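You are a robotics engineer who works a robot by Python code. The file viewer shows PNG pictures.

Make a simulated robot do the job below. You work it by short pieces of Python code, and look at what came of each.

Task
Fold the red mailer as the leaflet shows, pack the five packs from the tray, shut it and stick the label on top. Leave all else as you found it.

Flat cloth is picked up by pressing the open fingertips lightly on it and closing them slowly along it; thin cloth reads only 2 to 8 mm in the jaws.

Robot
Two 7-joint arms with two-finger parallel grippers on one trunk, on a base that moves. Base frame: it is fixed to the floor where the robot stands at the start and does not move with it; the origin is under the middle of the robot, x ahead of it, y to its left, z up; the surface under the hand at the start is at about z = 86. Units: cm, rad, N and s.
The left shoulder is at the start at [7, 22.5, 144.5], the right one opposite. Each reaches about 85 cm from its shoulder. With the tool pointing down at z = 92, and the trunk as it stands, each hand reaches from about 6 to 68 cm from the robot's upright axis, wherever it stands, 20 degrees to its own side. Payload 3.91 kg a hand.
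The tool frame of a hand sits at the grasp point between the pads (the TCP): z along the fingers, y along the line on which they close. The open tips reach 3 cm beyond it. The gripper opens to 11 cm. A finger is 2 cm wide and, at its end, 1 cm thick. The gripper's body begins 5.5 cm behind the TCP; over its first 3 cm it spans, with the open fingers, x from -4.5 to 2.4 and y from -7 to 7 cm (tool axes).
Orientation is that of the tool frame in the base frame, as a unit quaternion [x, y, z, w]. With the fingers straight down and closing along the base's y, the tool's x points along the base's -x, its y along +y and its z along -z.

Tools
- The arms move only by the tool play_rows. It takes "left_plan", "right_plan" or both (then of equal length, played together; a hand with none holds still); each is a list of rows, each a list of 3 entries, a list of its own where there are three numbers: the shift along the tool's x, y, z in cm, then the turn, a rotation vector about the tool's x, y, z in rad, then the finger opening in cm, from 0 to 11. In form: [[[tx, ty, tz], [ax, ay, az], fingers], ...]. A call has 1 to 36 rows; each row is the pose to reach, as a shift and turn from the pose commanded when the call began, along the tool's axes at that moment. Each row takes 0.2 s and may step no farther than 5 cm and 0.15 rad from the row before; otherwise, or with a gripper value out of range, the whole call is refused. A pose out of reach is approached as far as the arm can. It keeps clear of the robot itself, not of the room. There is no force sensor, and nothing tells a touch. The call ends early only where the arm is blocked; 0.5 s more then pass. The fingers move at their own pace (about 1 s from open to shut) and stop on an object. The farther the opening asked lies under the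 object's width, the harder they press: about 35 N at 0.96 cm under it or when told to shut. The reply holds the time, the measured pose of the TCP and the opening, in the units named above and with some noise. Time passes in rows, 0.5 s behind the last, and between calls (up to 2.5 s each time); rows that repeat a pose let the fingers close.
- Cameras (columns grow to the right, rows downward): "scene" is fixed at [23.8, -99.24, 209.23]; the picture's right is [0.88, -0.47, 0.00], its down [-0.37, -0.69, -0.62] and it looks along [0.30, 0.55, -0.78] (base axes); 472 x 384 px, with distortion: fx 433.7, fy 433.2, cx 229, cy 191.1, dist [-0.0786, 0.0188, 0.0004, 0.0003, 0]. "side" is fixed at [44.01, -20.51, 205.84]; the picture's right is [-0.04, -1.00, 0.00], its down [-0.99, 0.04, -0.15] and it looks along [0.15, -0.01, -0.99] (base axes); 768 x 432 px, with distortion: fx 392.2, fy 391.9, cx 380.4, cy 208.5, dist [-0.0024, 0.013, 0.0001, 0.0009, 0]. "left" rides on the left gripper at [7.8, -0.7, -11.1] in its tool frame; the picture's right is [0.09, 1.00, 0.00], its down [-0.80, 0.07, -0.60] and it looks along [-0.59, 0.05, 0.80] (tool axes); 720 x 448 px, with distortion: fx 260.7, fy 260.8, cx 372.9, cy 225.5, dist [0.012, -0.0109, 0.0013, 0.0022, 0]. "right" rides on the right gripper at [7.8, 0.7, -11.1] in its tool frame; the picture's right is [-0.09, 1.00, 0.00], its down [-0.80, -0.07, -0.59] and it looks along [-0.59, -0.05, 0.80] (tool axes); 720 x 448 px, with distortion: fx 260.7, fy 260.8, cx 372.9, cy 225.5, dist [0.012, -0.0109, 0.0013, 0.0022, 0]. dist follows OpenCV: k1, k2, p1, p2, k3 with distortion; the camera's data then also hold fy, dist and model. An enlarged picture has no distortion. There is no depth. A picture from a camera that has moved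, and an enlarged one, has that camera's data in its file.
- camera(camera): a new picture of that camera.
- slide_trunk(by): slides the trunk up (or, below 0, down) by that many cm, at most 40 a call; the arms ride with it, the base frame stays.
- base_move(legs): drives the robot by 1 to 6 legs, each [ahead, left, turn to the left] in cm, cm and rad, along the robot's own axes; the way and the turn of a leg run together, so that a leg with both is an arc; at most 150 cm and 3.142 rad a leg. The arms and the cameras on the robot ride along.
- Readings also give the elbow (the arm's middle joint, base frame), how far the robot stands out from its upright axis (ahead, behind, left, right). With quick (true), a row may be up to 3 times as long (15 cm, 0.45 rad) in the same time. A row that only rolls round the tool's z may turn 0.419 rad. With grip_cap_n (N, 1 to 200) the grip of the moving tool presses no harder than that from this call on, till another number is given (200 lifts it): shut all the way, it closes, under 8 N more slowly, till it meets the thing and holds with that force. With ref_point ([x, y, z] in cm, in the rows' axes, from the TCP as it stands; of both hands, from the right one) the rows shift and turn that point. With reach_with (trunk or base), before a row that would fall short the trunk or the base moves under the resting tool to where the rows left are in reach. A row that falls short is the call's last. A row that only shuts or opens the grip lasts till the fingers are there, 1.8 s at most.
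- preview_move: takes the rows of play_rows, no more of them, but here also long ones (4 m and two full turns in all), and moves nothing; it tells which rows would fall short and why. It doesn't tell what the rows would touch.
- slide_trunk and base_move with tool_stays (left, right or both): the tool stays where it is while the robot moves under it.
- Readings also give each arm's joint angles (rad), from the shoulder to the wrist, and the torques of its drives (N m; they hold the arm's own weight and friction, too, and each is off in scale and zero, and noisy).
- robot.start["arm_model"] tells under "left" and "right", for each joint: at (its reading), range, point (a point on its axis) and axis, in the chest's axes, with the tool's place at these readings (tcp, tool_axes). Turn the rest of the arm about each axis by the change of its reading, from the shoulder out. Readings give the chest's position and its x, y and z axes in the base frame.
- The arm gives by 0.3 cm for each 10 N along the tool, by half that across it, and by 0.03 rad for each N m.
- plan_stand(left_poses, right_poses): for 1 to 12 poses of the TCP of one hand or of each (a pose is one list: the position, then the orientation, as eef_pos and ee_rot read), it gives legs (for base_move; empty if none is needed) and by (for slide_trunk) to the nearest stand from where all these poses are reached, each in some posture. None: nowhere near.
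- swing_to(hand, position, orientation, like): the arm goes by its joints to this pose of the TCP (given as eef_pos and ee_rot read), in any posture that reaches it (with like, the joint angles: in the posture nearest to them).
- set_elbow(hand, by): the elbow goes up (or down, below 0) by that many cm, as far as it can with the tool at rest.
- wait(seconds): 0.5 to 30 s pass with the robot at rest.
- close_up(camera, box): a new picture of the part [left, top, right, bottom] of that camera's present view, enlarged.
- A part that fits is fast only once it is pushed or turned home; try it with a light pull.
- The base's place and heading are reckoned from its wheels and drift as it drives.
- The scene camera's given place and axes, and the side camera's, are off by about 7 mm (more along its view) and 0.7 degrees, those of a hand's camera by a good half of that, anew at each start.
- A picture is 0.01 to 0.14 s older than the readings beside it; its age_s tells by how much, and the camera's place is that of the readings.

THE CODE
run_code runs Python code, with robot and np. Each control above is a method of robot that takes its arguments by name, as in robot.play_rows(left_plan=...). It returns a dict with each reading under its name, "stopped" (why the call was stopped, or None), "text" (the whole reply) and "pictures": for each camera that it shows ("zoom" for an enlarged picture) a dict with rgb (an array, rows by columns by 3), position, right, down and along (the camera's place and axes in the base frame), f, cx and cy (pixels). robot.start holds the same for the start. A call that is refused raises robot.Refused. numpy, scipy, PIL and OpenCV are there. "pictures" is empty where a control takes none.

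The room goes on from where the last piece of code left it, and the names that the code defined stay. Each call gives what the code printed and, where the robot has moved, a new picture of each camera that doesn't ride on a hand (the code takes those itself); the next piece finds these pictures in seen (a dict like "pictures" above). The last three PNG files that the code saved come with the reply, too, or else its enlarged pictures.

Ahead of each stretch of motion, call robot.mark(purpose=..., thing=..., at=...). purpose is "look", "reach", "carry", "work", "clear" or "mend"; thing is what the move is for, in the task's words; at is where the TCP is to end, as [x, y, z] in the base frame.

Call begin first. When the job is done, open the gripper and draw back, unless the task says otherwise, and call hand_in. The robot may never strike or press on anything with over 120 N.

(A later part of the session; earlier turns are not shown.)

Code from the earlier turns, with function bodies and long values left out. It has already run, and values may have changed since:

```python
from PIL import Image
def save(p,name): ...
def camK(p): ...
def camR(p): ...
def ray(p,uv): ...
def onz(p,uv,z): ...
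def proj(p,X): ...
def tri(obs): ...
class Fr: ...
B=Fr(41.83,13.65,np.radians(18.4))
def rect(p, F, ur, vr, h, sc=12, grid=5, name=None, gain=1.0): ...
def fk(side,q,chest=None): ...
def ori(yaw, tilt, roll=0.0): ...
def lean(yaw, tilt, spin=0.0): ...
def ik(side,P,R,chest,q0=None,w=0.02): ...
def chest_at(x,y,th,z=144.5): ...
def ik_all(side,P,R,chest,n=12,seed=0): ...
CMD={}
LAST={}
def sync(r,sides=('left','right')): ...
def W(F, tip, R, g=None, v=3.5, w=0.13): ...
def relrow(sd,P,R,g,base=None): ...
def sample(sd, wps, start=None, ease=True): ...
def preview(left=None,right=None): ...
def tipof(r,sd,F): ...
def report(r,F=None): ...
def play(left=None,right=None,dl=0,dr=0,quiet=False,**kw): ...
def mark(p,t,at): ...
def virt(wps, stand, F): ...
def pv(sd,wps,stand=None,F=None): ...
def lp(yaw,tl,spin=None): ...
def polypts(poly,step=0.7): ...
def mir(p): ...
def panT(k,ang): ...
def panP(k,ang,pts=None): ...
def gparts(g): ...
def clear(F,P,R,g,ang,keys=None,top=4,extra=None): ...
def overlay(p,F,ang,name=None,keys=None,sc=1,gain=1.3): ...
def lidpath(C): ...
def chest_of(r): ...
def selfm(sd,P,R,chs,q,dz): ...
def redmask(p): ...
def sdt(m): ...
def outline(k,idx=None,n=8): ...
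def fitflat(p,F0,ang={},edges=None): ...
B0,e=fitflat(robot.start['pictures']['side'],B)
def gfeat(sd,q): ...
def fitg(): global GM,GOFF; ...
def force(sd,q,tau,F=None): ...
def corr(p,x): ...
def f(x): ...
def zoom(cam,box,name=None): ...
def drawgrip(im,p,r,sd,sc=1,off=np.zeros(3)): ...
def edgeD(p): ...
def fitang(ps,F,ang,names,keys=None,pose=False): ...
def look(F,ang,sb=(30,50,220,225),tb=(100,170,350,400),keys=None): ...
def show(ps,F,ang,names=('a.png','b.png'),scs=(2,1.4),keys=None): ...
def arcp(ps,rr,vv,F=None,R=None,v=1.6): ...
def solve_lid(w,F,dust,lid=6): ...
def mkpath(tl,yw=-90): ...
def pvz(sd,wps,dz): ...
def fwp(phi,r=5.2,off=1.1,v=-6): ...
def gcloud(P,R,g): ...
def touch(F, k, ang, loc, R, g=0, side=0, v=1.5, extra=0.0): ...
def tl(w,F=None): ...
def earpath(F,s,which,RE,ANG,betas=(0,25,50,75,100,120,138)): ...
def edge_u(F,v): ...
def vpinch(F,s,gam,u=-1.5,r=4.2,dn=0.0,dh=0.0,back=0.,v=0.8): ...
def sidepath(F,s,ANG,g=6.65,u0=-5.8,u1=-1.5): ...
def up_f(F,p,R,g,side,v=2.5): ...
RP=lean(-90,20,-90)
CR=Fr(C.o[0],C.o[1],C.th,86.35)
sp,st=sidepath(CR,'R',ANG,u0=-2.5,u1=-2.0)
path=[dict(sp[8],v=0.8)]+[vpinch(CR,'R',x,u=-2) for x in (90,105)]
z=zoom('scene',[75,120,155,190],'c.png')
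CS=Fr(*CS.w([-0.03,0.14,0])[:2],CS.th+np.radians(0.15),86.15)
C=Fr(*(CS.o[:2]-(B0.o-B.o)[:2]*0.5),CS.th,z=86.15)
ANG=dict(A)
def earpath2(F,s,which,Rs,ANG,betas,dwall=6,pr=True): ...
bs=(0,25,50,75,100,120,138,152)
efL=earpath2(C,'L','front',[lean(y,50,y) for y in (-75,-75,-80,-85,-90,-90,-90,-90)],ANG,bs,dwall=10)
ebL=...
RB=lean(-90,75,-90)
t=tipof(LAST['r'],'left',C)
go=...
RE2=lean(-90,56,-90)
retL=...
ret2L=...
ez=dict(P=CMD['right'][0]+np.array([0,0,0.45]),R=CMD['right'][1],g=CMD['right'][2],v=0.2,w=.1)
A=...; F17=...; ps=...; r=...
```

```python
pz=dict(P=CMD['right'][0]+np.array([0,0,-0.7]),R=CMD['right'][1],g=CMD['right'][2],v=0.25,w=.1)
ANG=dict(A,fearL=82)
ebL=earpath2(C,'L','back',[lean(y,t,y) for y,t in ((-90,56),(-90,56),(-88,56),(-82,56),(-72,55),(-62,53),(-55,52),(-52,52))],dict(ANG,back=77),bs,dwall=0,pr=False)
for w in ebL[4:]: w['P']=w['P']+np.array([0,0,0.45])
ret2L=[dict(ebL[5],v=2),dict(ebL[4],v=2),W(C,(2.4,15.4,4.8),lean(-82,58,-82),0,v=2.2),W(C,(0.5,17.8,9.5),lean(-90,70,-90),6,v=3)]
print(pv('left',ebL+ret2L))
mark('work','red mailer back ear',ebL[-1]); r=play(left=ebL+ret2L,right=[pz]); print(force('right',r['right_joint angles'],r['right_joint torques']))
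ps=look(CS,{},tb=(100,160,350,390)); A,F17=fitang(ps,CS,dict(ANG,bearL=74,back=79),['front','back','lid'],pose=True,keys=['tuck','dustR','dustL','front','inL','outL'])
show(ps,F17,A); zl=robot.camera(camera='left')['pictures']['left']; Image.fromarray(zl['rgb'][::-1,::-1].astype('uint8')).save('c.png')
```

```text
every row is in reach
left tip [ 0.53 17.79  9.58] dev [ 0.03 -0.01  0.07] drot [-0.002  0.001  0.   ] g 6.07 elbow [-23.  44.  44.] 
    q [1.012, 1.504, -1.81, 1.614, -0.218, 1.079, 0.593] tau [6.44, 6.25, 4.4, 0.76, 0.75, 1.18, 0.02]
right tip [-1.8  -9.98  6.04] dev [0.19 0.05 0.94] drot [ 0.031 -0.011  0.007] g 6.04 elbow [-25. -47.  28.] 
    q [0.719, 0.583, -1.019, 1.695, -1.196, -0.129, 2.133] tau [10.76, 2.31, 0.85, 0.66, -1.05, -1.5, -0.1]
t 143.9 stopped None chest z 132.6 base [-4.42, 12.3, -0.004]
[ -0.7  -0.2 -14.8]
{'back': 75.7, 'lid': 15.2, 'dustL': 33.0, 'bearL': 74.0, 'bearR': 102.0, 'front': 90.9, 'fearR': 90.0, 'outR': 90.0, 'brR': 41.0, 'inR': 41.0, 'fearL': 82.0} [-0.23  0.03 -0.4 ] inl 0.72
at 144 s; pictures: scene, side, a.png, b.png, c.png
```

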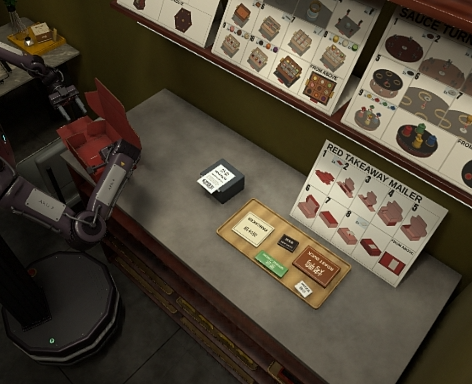

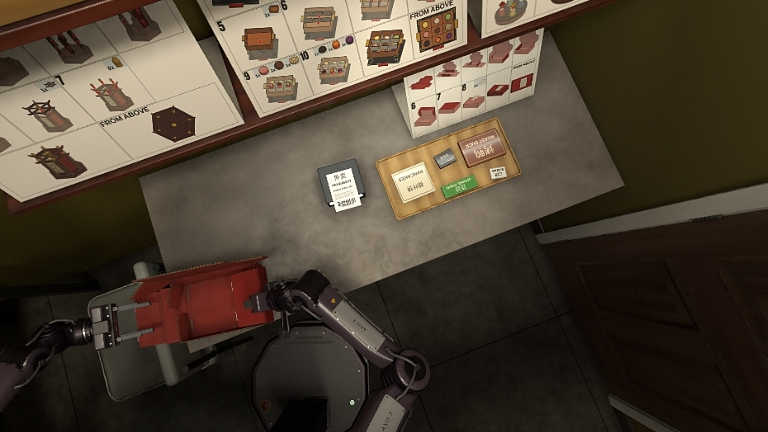

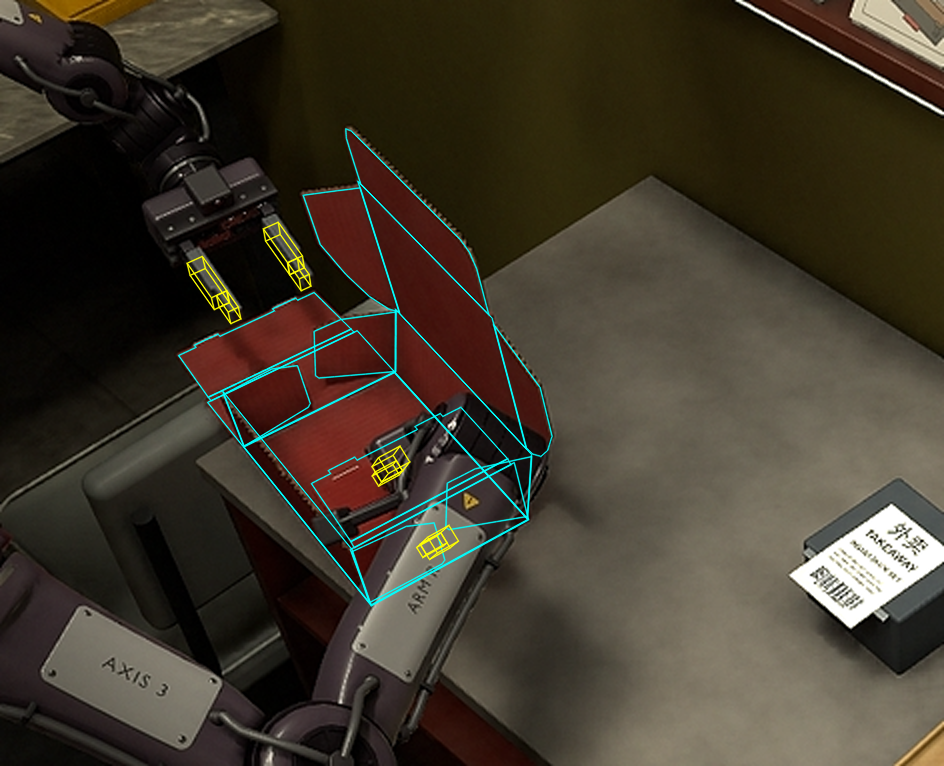

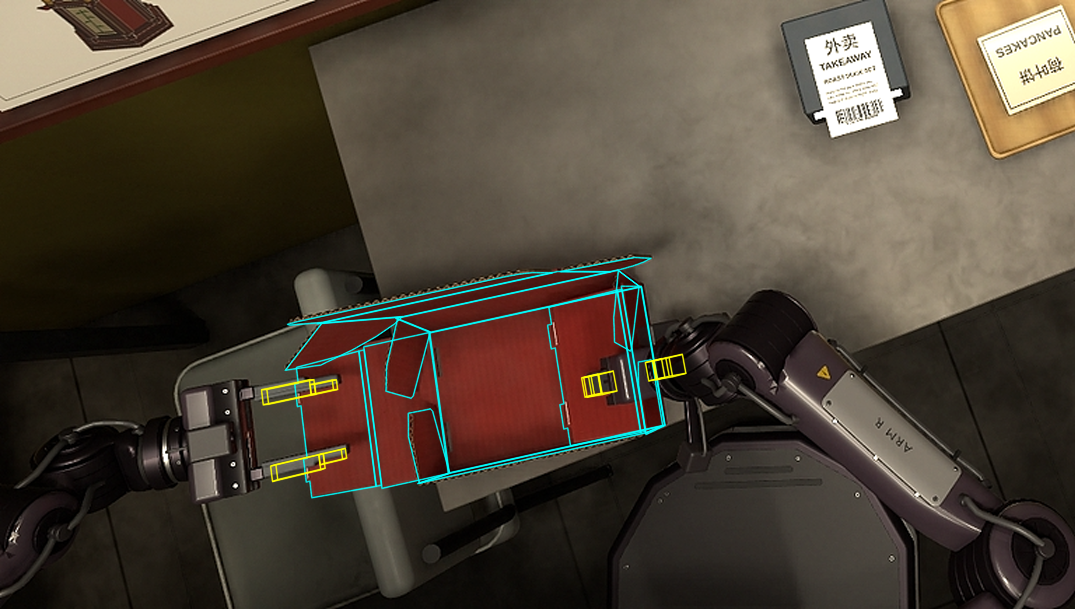

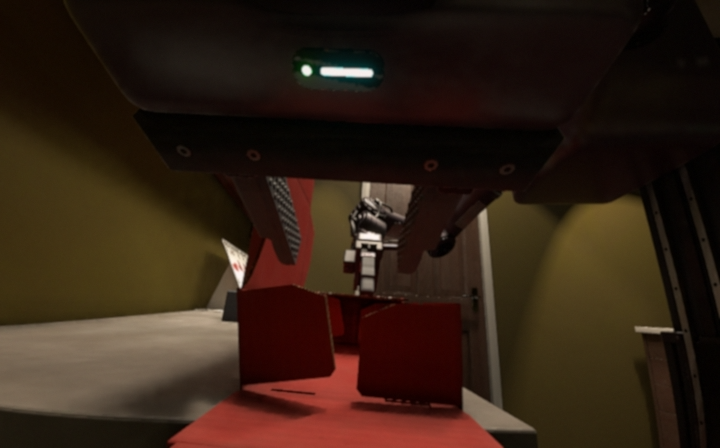

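```python
CS=F17; C=Fr(*(CS.o[:2]-(B0.o-B.o)[:2]*0.5),CS.th,z=86.15); CR=Fr(C.o[0],C.o[1],C.th,86.35); ANG=dict(A)
RB=lean(-90,75,-90)
l1=[W(C,(0.7,12.2,9.4),RB,7.2,v=2.5),W(C,(0.6,11.5,8.3),RB,7.2,v=0.8)]
l2=[dict(W(C,(-0.1,10.8,6.95),RB,5.7),n=4)]
rup=vpinch(CR,'R',88,u=-2,v=0.6)
print(tl(rup),tipof(LAST['r'],'right',C),pv('left',l1+l2))
mark('work','red mailer ears',l2[-1]); r=play(left=l1,quiet=True)
r=play(left=l2,right=[dict(rup,n=2)]); print(force('left',r['left_joint angles'],r['left_joint torques']),force('right',r['right_joint angles'],r['right_joint torques']))
ps=look(CS,{},tb=(100,160,350,390)); A,F18=fitang(ps,CS,dict(ANG,back=88),['front','back','lid'],pose=True,keys=['tuck','dustR','dustL','front','inL','outL'])
show(ps,F18,A); zl=robot.camera(camera='left')['pictures']['left']; Image.fromarray(zl['rgb'][::-1,::-1].astype('uint8')).save('c.png')
```

```text
[-2.  -9.9  5.9] [ -1.50232517 -10.02375611   6.03695515] every row is in reach
left tip [ 0.19 10.71  7.67] dev [ 0.27 -0.08  0.69] drot [-0.009 -0.006  0.003] g 6.08 elbow [-20.  43.  41.] 
    q [0.97, 1.368, -1.895, 1.637, 0.089, 1.002, 0.759] tau [1.9, 5.4, -0.33, -0.93, -1.36, -2.25, -0.19]
right tip [ -2.01 -10.02   6.  ] dev [-0.03 -0.07  0.06] drot [ 0.001 -0.006 -0.001] g 6.85 elbow [-26. -48.  27.] 
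    q [0.653, 0.623, -0.977, 1.693, -1.136, -0.026, 2.072] tau [17.44, 0.59, 4.58, 3.73, 0.24, 0.23, -0.13]
t 147.5 stopped None chest z 132.38 base [-4.42, 12.3, -0.004]
[  0.8  -2.4 -21.3] [-0.9 -1.4 -0.2]
{'back': 71.6, 'lid': 33.4, 'dustL': 33.0, 'bearL': 74.0, 'bearR': 102.0, 'front': 94.4, 'fearR': 90.0, 'outR': 90.0, 'brR': 41.0, 'inR': 41.0, 'fearL': 82.0} [-0.94  0.24 -2.8 ] inl 0.26
at 148 s; pictures: scene, side, a.png, b.png, c.png
```

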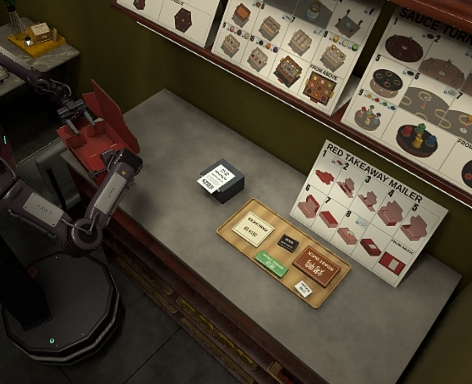

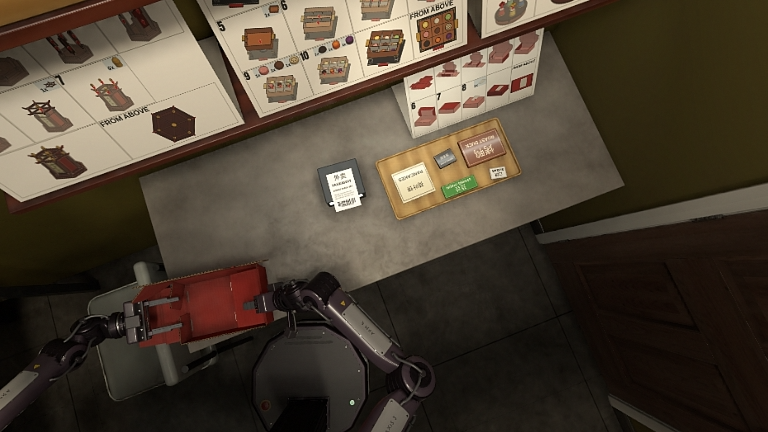

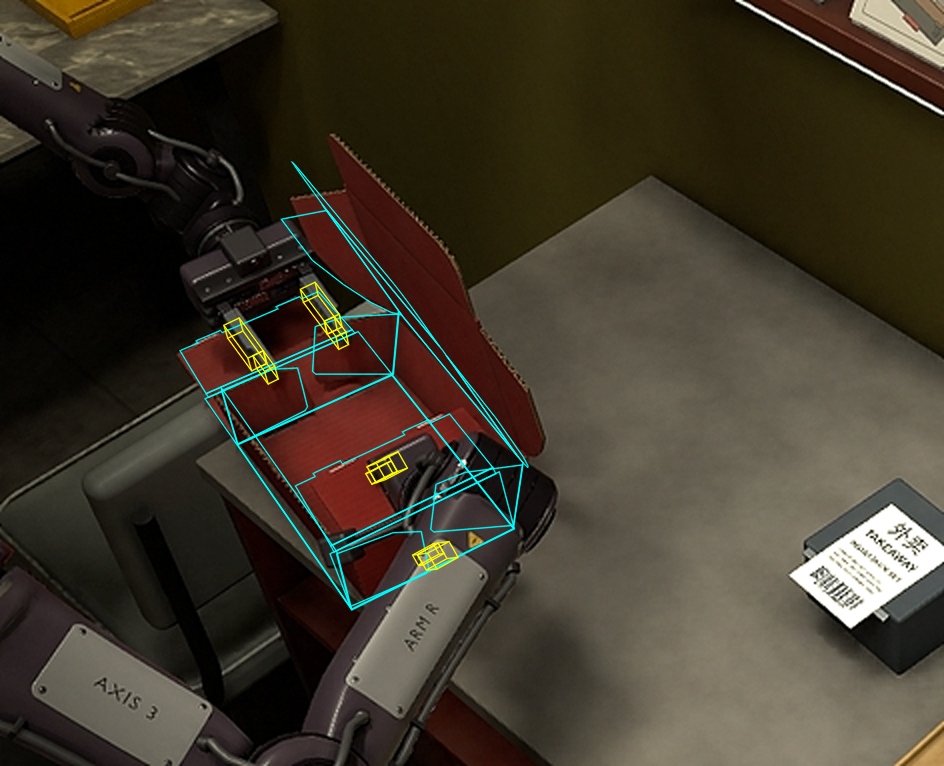

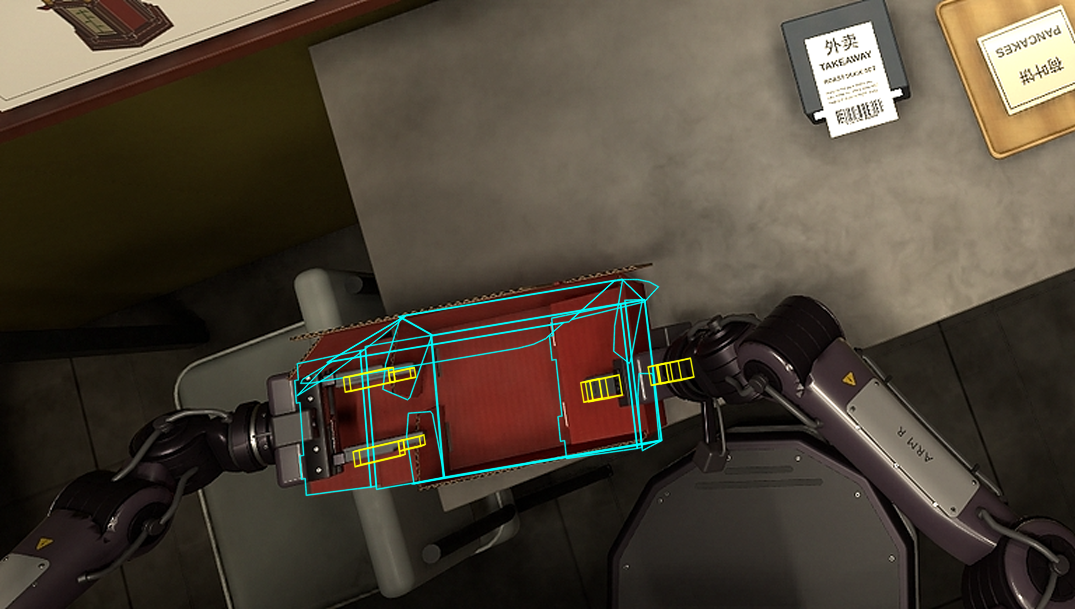

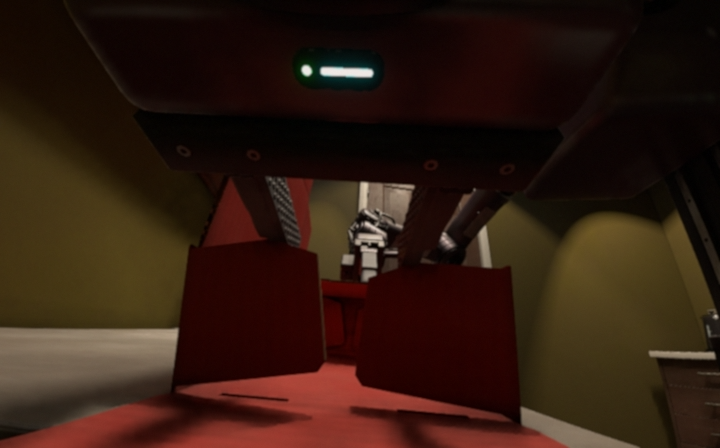

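```python
r=robot.wait(seconds=0.5); LAST['r']=r; report(r); print(force('left',r['left_joint angles'],r['left_joint torques']),force('right',r['right_joint angles'],r['right_joint torques']))
zl=zoom('left',[180,20,560,260]); Image.fromarray(np.clip(zl['rgb'][::-1,::-1]*2.0,0,255).astype('uint8')).save('a.png')
z=zoom('right',[230,20,470,170],'b.png'); z=zoom('side',[225,255,290,330],'c.png')
```

```text
left tip [ 0.12 10.72  7.58] dev [ 0.21 -0.06  0.58] drot [-0.017 -0.006  0.005] g 5.59 elbow [-20.  43.  41.] 
    q [0.956, 1.363, -1.892, 1.63, 0.108, 1.007, 0.766] tau [3.31, 5.63, 0.58, -0.5, -0.92, -1.75, -0.13]
right tip [ -2.01 -10.     5.99] dev [-0.02 -0.05  0.05] drot [ 0.001 -0.004 -0.002] g 6.84 elbow [-26. -48.  27.] 
    q [0.653, 0.623, -0.977, 1.693, -1.138, -0.026, 2.072] tau [17.71, 0.88, 4.43, 4.29, 0.37, 0.2, -0.11]
t 148.0 stopped None chest z 132.37 base [-4.42, 12.3, -0.004]
[  0.9  -2.  -17.9] [-0.7 -1.2 -0.1]
at 148 s; pictures: scene, side, a.png, b.png, c.png
```

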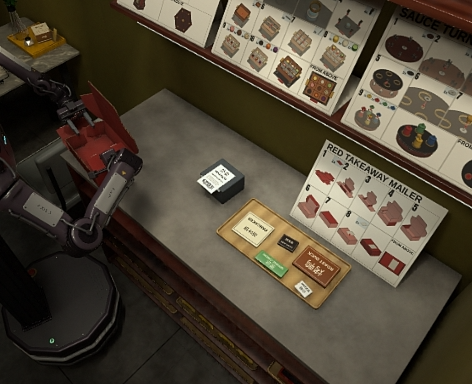

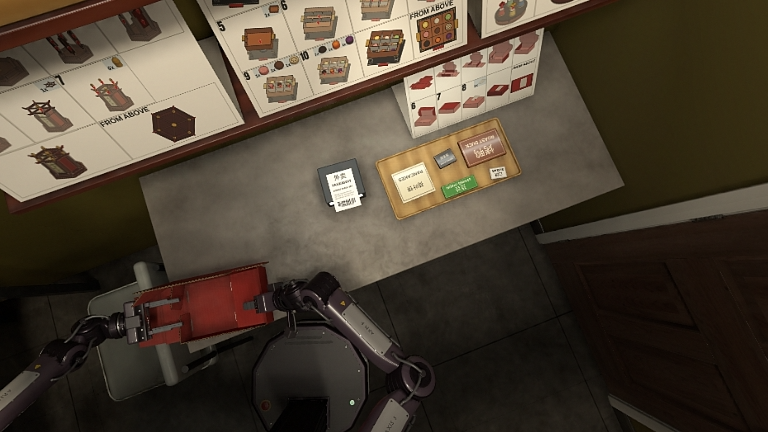

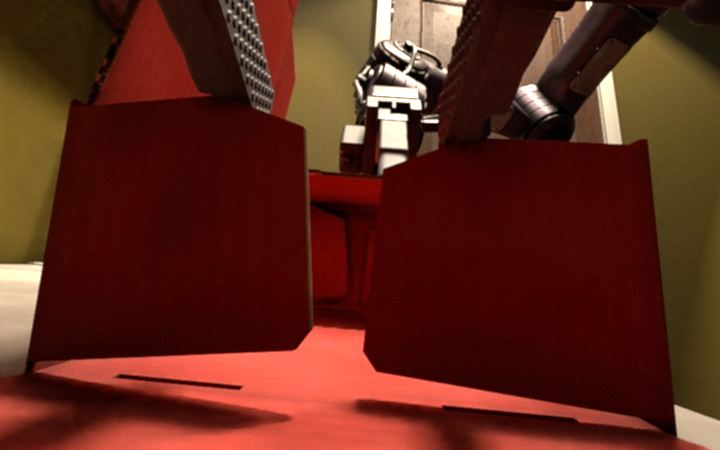

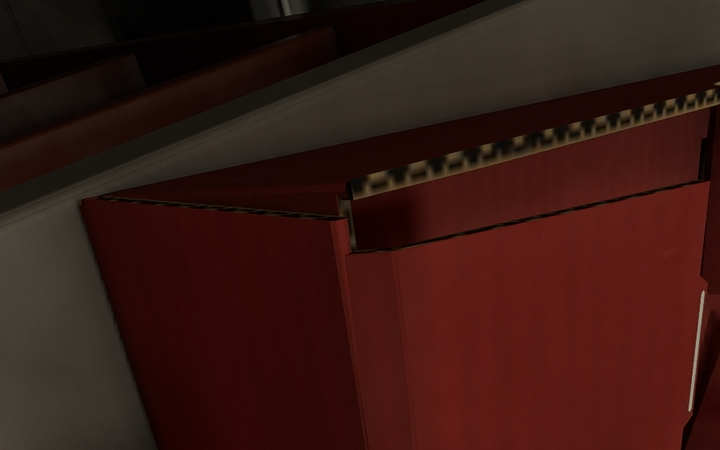

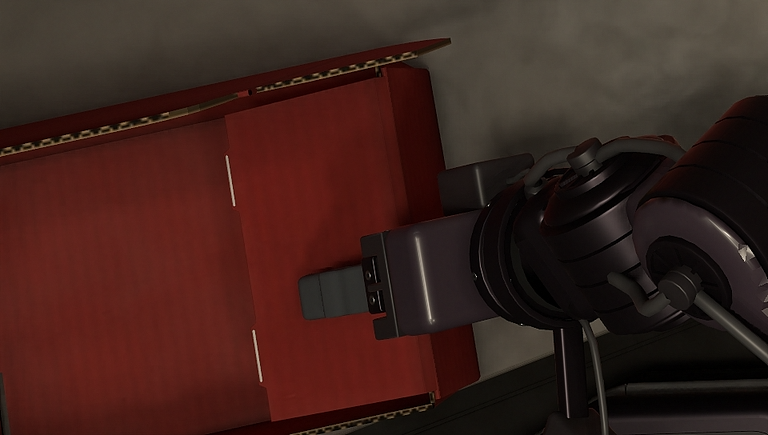

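```python
w=dict(W(C,(-0.2,10.8,6.9),RB,4.3),n=2)
r=play(left=[(w['P'],w['R'],4.3)]*5); print(force('left',r['left_joint angles'],r['left_joint torques']),force('right',r['right_joint angles'],r['right_joint torques']))
ps=look(CS,{},tb=(100,160,350,390)); A,_=fitang(ps,CS,dict(ANG,back=87,lid=15),['back','lid'],keys=['tuck','dustR','dustL'])
show(ps[1:],CS,A,names=('c.png',),scs=(1.4,))
zl=zoom('left',[180,20,560,260]); Image.fromarray(np.clip(zl['rgb'][::-1,::-1]*2.0,0,255).astype('uint8')).save('a.png')
z=zoom('right',[230,20,470,170],'b.png')
```

```text
left tip [ 0.09 10.83  7.11] dev [0.29 0.03 0.19] drot [-0.007  0.001 -0.001] g 4.2 elbow [-20.  43.  41.] 
    q [0.963, 1.361, -1.899, 1.63, 0.086, 1.004, 0.754] tau [5.14, 5.71, 2.01, 1.25, -0.08, 0.21, -0.2]
right tip [-1.99 -9.98  5.98] dev [-0.   -0.04  0.05] drot [-0.001 -0.004  0.   ] g 6.84 elbow [-26. -48.  27.] 
    q [0.651, 0.623, -0.977, 1.696, -1.138, -0.026, 2.072] tau [17.15, 1.36, 4.79, 3.98, 0.7, 0.14, -0.11]
t 149.1 stopped None chest z 132.34 base [-4.42, 12.3, -0.004]
[-2.4 -0.1 -7.8] [ 0.4 -0.8 -0.6]
{'back': 84.7, 'lid': 18.7, 'dustL': 33.0, 'bearL': 74.0, 'bearR': 102.0, 'front': 90.9, 'fearR': 90.0, 'outR': 90.0, 'brR': 41.0, 'inR': 41.0, 'fearL': 82.0}  inl 0.37
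at 149 s; pictures: scene, side, c.png, a.png, b.png
```

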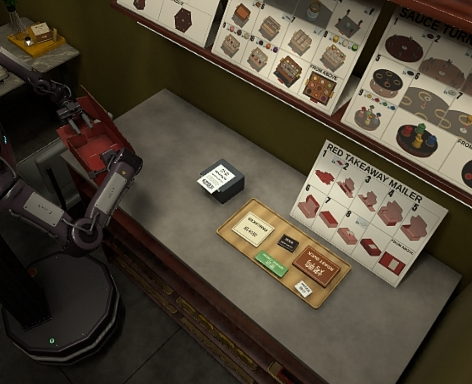

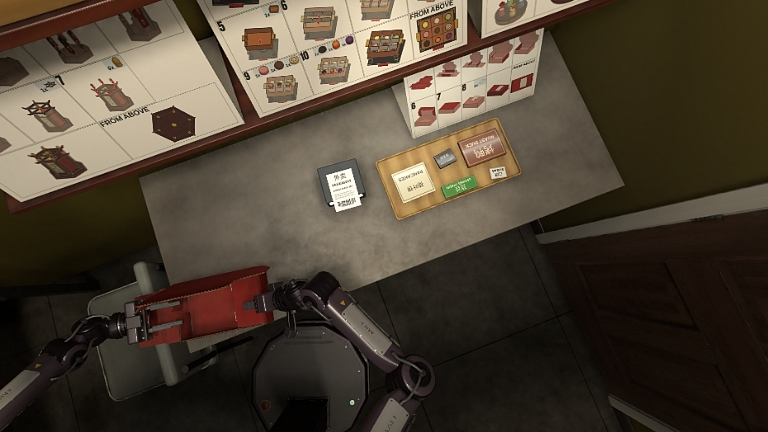

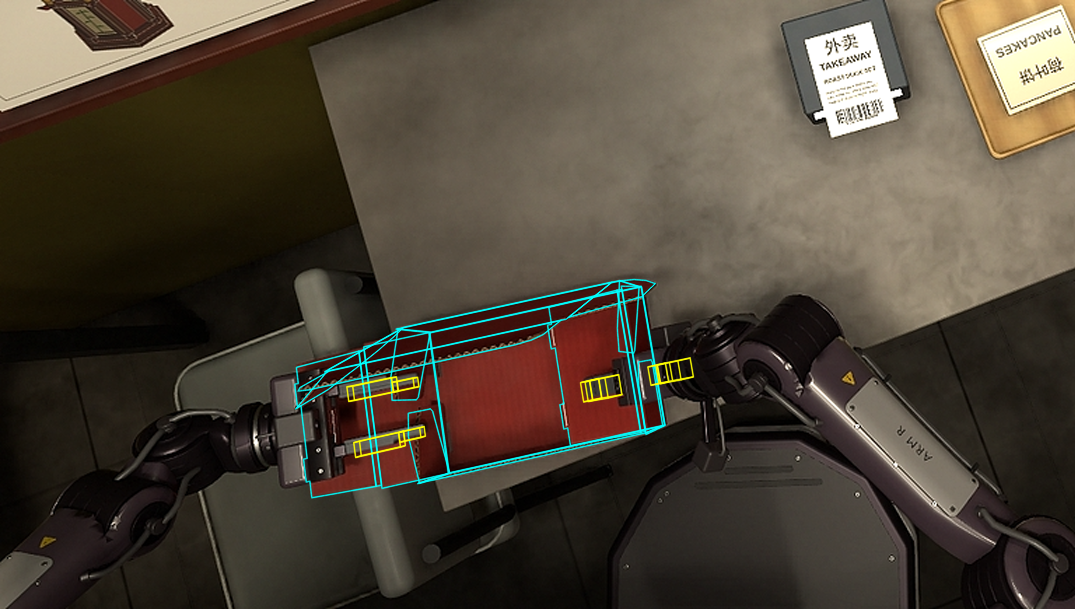

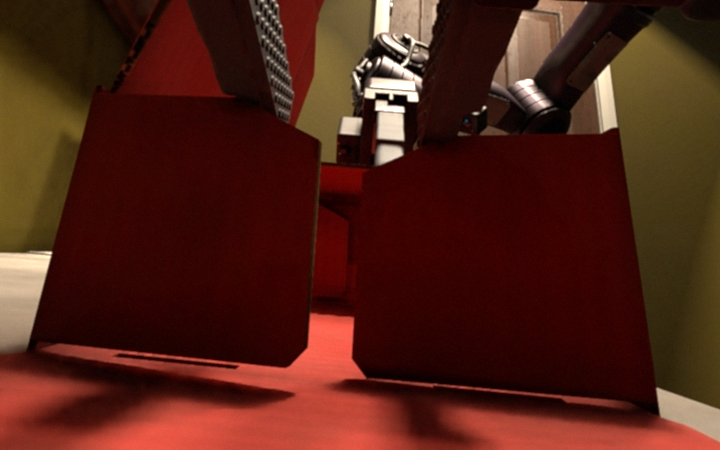

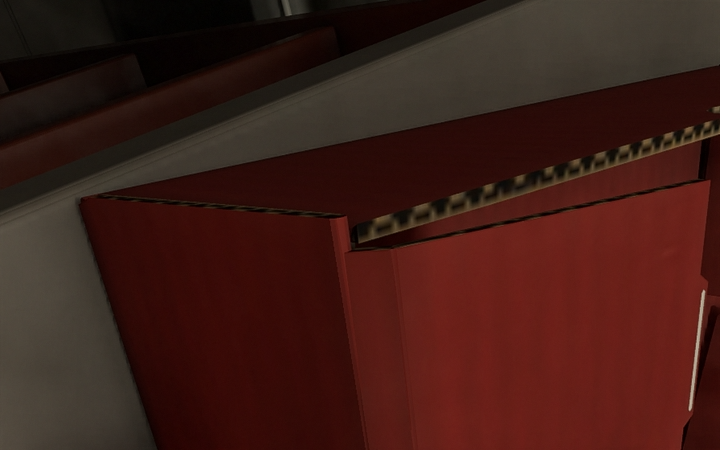

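```python
wl=W(C,(-0.38,10.8,6.8),RB,4.3,v=0.2)
path=[vpinch(CR,'R',x,u=-2,back=b) for x,b in ((105,2),(120,4),(135,6))]
print([round(w['g'],2) for w in path],pv('right',path+[vpinch(CR,'R',x,u=-2,back=9) for x in (150,165,180)]))
mark('work','red mailer inner wall',vpinch(CR,'R',180,u=-2,back=9))
S=sample('right',path,ease=False); print([round(s[2],2) for s in S])
r=play(left=[wl],right=S+[S[-1]]); print(force('left',r['left_joint angles'],r['left_joint torques']),force('right',r['right_joint angles'],r['right_joint torques']))
zl=zoom('left',[180,20,560,260]); Image.fromarray(np.clip(zl['rgb'][::-1,::-1]*2.0,0,255).astype('uint8')).save('a.png')
z=zoom('right',[200,20,560,280],'b.png'); z=zoom('side',[215,255,290,335],'c.png')
```

```text
[np.float64(5.87), np.float64(4.97), np.float64(4.0)] every row is in reach
[6.28, 5.76, 5.2, 4.61, 4.0]
left tip [ 0.03 10.78  7.12] dev [ 0.42 -0.01  0.29] drot [-0.009  0.002 -0.003] g 4.19 elbow [-20.  43.  41.] 
    q [0.96, 1.363, -1.899, 1.632, 0.091, 1.004, 0.752] tau [4.33, 6.23, 1.24, 0.68, -0.48, -0.02, -0.23]
right tip [ -1.92 -10.47   4.43] dev [ 0.08 -0.04  0.16] drot [ 0.005 -0.003  0.005] g 4.05 elbow [-21. -45.  27.] 
    q [0.789, 0.511, -1.126, 1.784, -1.288, -0.468, 2.304] tau [17.83, 0.56, 4.45, 3.3, -0.01, -0.12, -0.11]
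t 150.6 stopped None chest z 132.3 base [-4.42, 12.3, -0.004]
[-3.   1.  -9.7] [-1.9 -3.   1.9]
at 151 s; pictures: scene, side, a.png, b.png, c.png
```

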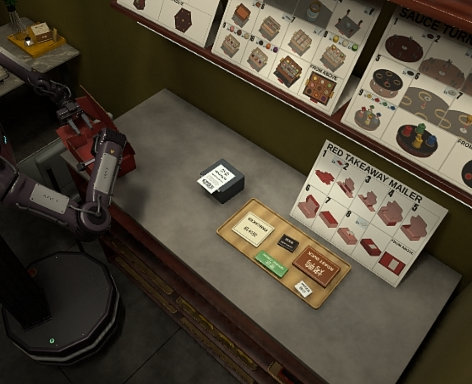

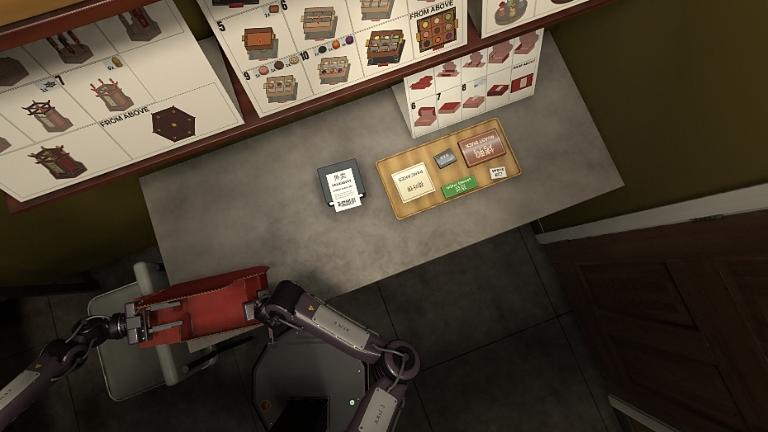

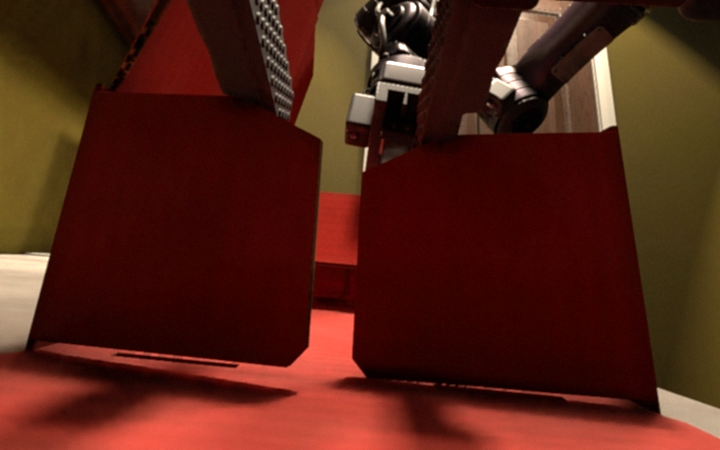

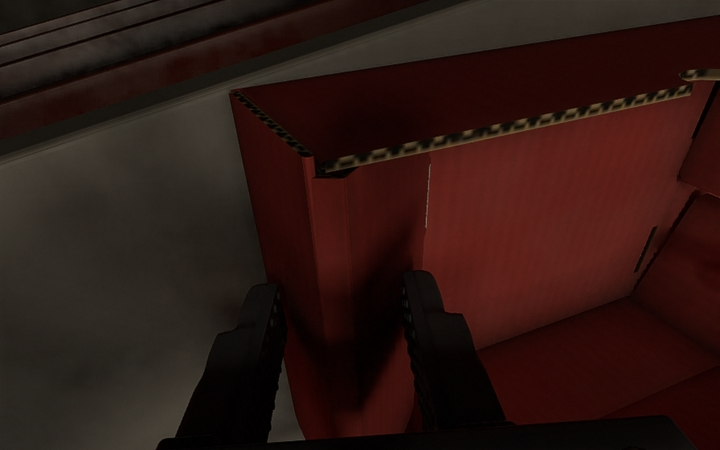

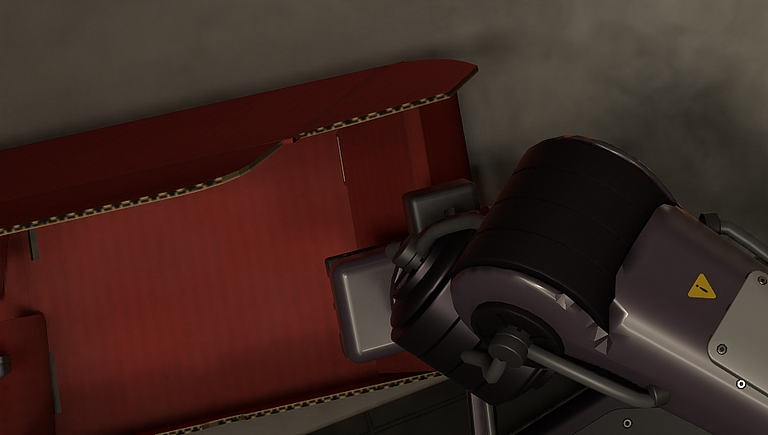

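```python
path=[vpinch(CR,'R',x,u=-2,back=b) for x,b in ((150,8),(165,9),(180,9))]; path[-1]['g']=0.55
S=sample('right',path,ease=False); print([round(s[2],2) for s in S])
r=play(right=S+[S[-1]]*3); print(r['text'][:0],force('left',r['left_joint angles'],r['left_joint torques']),force('right',r['right_joint angles'],r['right_joint torques'])); print(r['text'])
zl=zoom('left',[300,90,440,180]); Image.fromarray(np.clip(zl['rgb'][::-1,::-1]*1.5,0,255).astype('uint8')).save('a.png')
z=zoom('right',[220,20,540,280],'b.png'); z=zoom('side',[215,255,290,335],'c.png')
```

```text
[3.39, 2.77, 2.13, 1.37, 0.55]
left tip [-0.13 10.8   7.07] dev [0.26 0.01 0.25] drot [-0.007  0.003 -0.003] g 4.24 elbow [-20.  43.  41.] 
    q [0.955, 1.356, -1.901, 1.627, 0.094, 1.004, 0.752] tau [4.17, 5.88, 1.8, -0.18, -0.11, -0.57, -0.19]
right tip [ -2.07 -11.66   3.63] dev [-0.09  0.22  0.13] drot [ 0.005 -0.008  0.009] g 0.89 elbow [-13. -40.  35.] 
    q [1.183, 0.286, -1.599, 1.721, -1.419, -0.545, 2.782] tau [20.75, -0.09, 4.64, 1.06, -0.98, -0.55, -0.01]
t 152.3 stopped None chest z 132.6 base [-4.42, 12.31, -0.004]
 [ -0.3   0.2 -11. ] [-1.2 -3.8  3.1]
t: 152.3
left_eef_pos: [33.36, 38.58, 93.98]
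left_ee_rot: [0.509, 0.606, -0.395, 0.467]
left_gripper_width: 4.24
left_joint angles: [0.955, 1.356, -1.901, 1.627, 0.094, 1.004, 0.752]
left_joint torques: [4.17, 5.88, 1.8, -0.18, -0.11, -0.57, -0.19]
left_elbow: [9.1, 63.88, 127.3]
right_eef_pos: [35.35, 13.16, 92.74]
right_ee_rot: [-0.091, 0.992, 0.01, 0.082]
right_gripper_width: 0.89
right_joint angles: [1.183, 0.286, -1.599, 1.721, -1.419, -0.545, 2.782]
right_joint torques: [20.75, -0.09, 4.64, 1.06, -0.98, -0.55, -0.01]
right_elbow: [29.94, -16.84, 121.39]
right joints allow a turn about the tool's z of: [0.175, -6.283]
trunk travel left (down, up): [-82.0, 12.0]
robot x, y, heading: [-4.42, 12.31, -0.004]
stands out: [45.2, 26.5, 57.8, 34.4]
chest position: [-4.09, 12.75, 132.6]
chest axes: [[1.0, 0.0002, -0.0027], [-0.0002, 1.0, -0.002], [0.0027, 0.002, 1.0]]
at 152 s; pictures: scene, side, a.png, b.png, c.png
```

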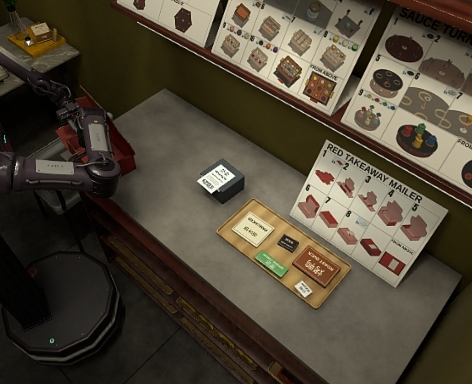

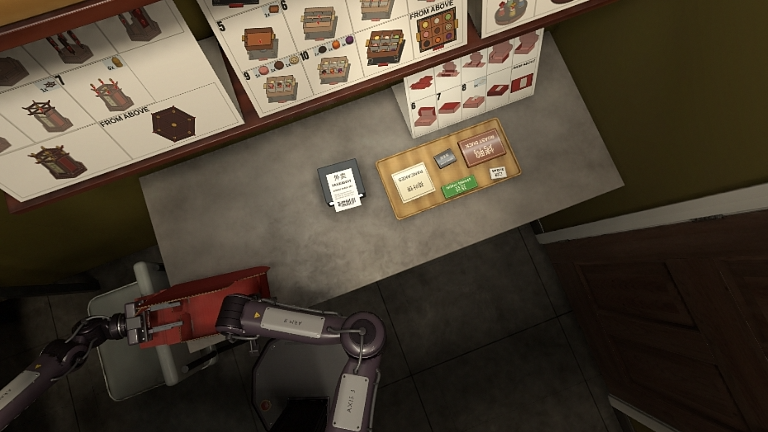

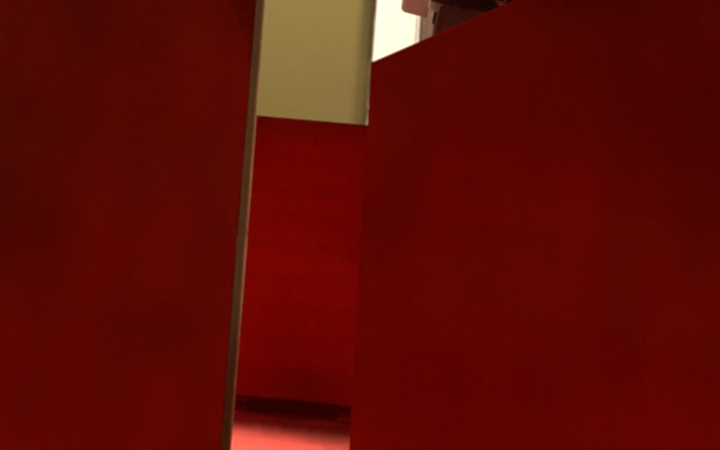

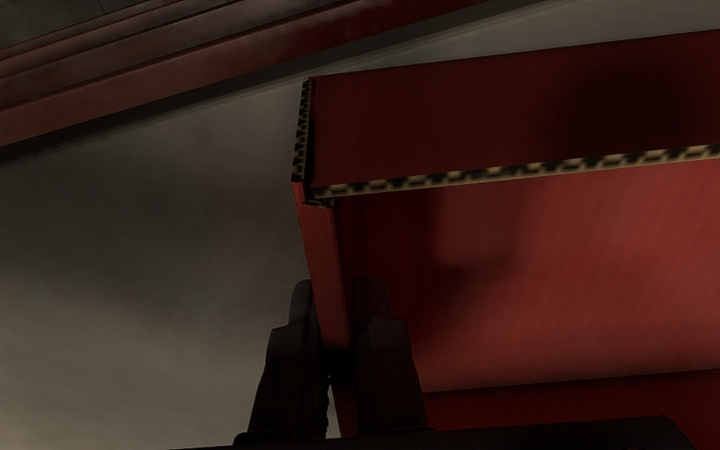

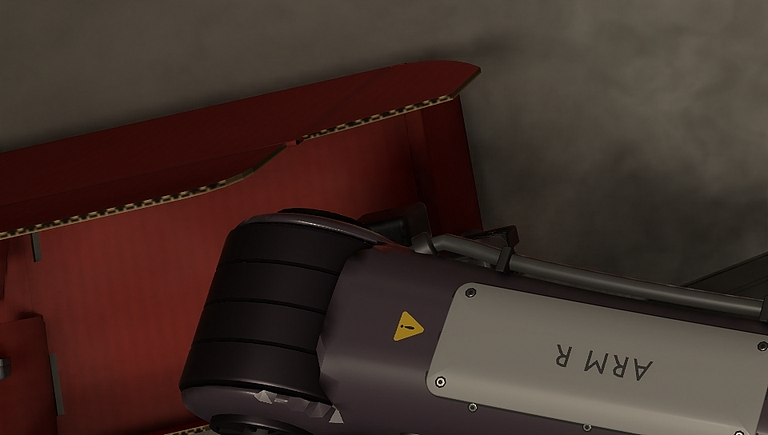

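```python
ps=look(CS,{})
pl=robot.camera(camera='left')['pictures']['left']
Image.fromarray(np.asarray(pl['rgb']).astype('uint8')).resize((1440,896),Image.BICUBIC).save('l.png')
```

```text
at 152 s; pictures: l.png
```

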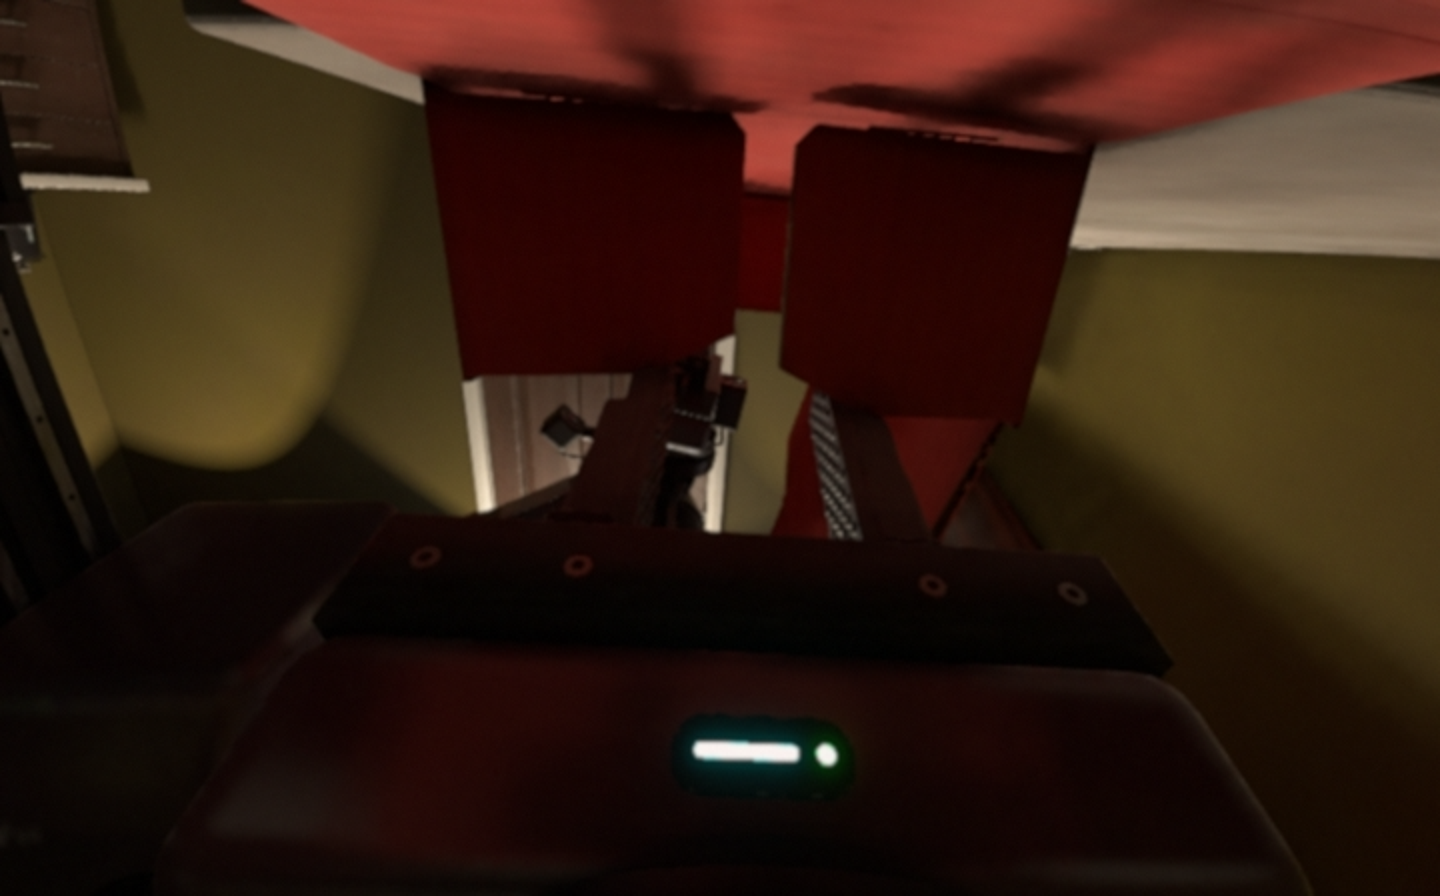

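```python
for p,n in zip(ps,('a.png','b.png')):
    Image.fromarray(np.clip(np.asarray(p['rgb']).astype(float)*1.3,0,255).astype('uint8')).save(n)
pr=robot.camera(camera='right')['pictures']['right']
Image.fromarray(np.clip(np.asarray(pr['rgb']).astype(float)*1.5,0,255).astype('uint8')).resize((1440,896),Image.BICUBIC).save('r.png')
```

```text
at 152 s; pictures: a.png, b.png, r.png
```

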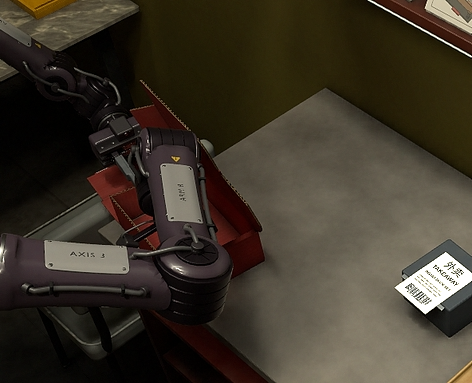

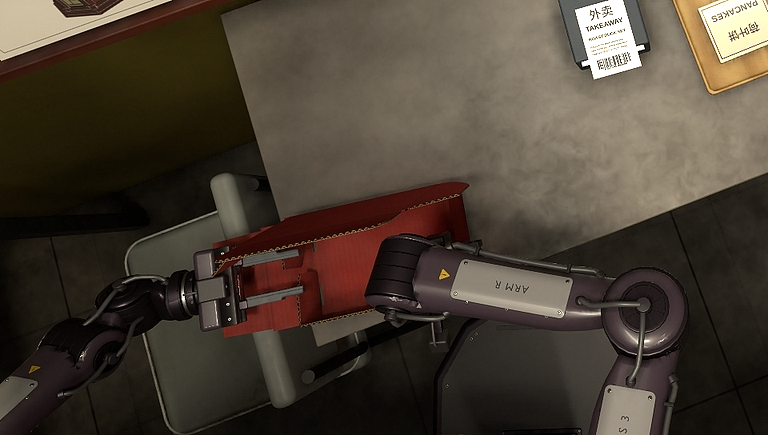

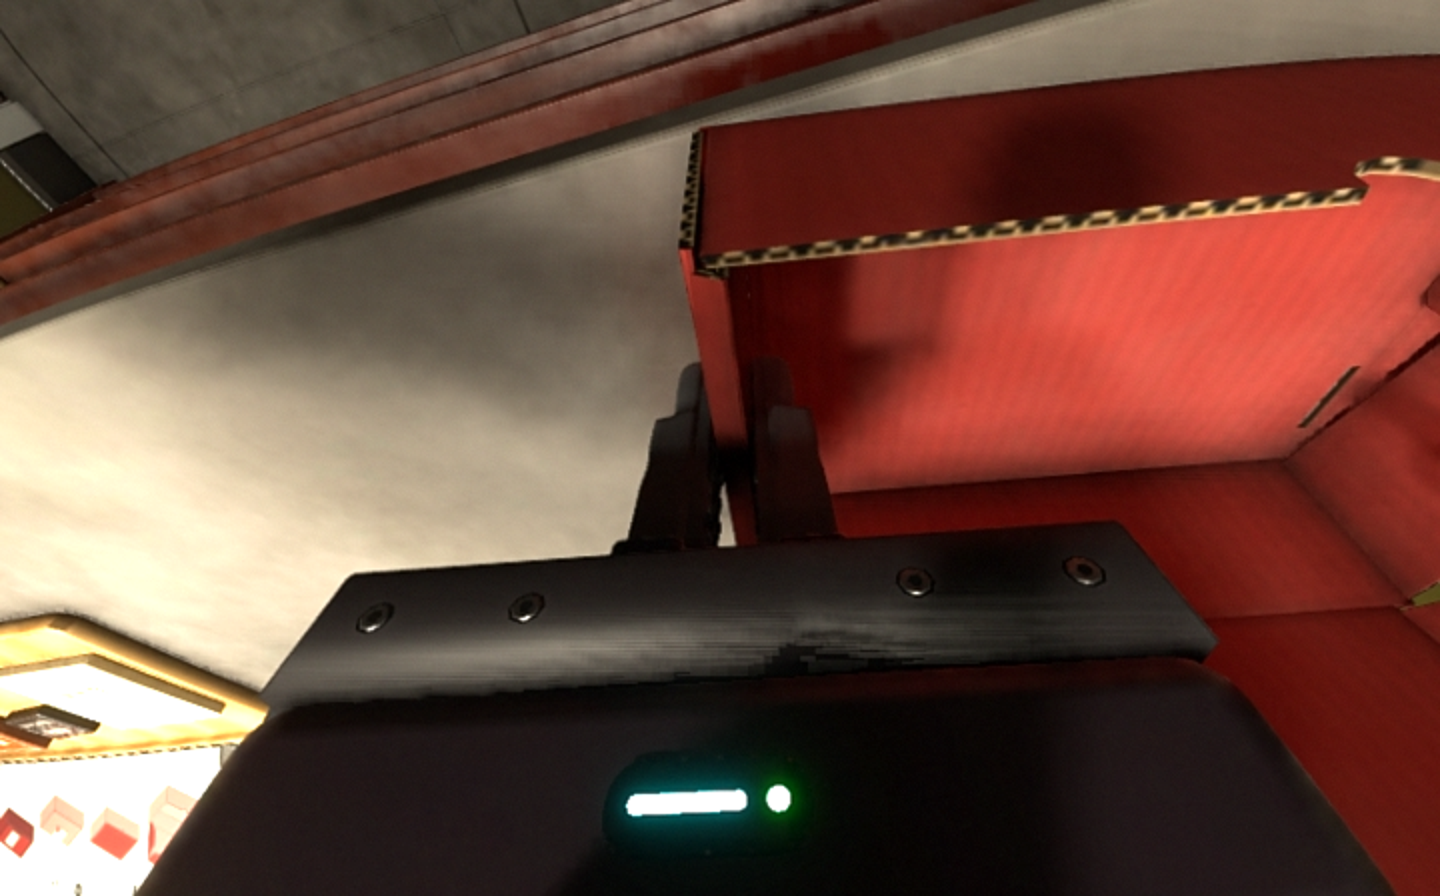

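```python
z0=robot.close_up(camera='left',box=[345,70,425,130])['pictures']['zoom']
P,R,g=CMD['right']
w1=dict(P=P.copy(),R=R,g=0.0,v=1,w=0.1,n=1)
w2=dict(P=P+np.array([0,0,-0.7]),R=R,g=0.0,v=0.2,w=0.1)
mark('work','right inner wall of the mailer',w2)
rows=[(P,R,0.0)]*3+[(P+np.array([0,0,-d]),R,0.0) for d in (0.2,0.4,0.6,0.7)]
r=play(right=rows)
print(r['text'])
print(force('right',r['right_joint angles'],r['right_joint torques']))
z1=robot.close_up(camera='left',box=[345,70,425,130])['pictures']['zoom']
im=np.concatenate([np.asarray(z0['rgb']),np.asarray(z1['rgb'])],1).astype(float)
Image.fromarray(np.clip(im*1.5,0,255).astype('uint8')).save('a.png')
```

```text
left tip [-0.14 10.81  7.08] dev [0.26 0.02 0.25] drot [-0.008  0.003 -0.004] g 4.24 elbow [-20.  43.  41.] 
    q [0.958, 1.356, -1.901, 1.625, 0.093, 1.005, 0.754] tau [4.6, 6.0, 1.49, 0.48, -0.24, -0.39, -0.23]
right tip [ -1.75 -11.78   3.42] dev [0.22 0.12 0.62] drot [-0.001 -0.012  0.007] g 0.84 elbow [-12. -40.  38.] 
    q [1.286, 0.271, -1.719, 1.731, -1.333, -0.469, 2.824] tau [15.54, 0.11, 2.57, -0.58, -0.41, -0.26, 0.1]
t 159.3 stopped None chest z 132.47 base [-4.42, 12.3, -0.004]
t: 159.3
left_eef_pos: [33.35, 38.59, 93.98]
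left_ee_rot: [0.509, 0.605, -0.395, 0.467]
left_gripper_width: 4.24
left_joint angles: [0.958, 1.356, -1.901, 1.625, 0.093, 1.005, 0.754]
left_joint torques: [4.6, 6.0, 1.49, 0.48, -0.24, -0.39, -0.23]
left_elbow: [8.92, 63.99, 127.04]
right_eef_pos: [35.67, 13.11, 92.53]
right_ee_rot: [-0.09, 0.992, 0.007, 0.084]
right_gripper_width: 0.84
right_joint angles: [1.286, 0.271, -1.719, 1.731, -1.333, -0.469, 2.824]
right_joint torques: [15.54, 0.11, 2.57, -0.58, -0.41, -0.26, 0.1]
right_elbow: [30.62, -16.05, 123.68]
right joints allow a turn about the tool's z of: [0.175, -6.283]
trunk travel left (down, up): [-82.0, 12.0]
robot x, y, heading: [-4.42, 12.3, -0.004]
stands out: [44.3, 26.5, 57.8, 34.3]
chest position: [-4.18, 12.64, 132.47]
chest axes: [[1.0, 0.0, -0.0015], [0.0, 1.0, -0.0017], [0.0015, 0.0017, 1.0]]
[  0.5  -0.8 -10.3]
at 159 s; pictures: scene, side, a.png
```

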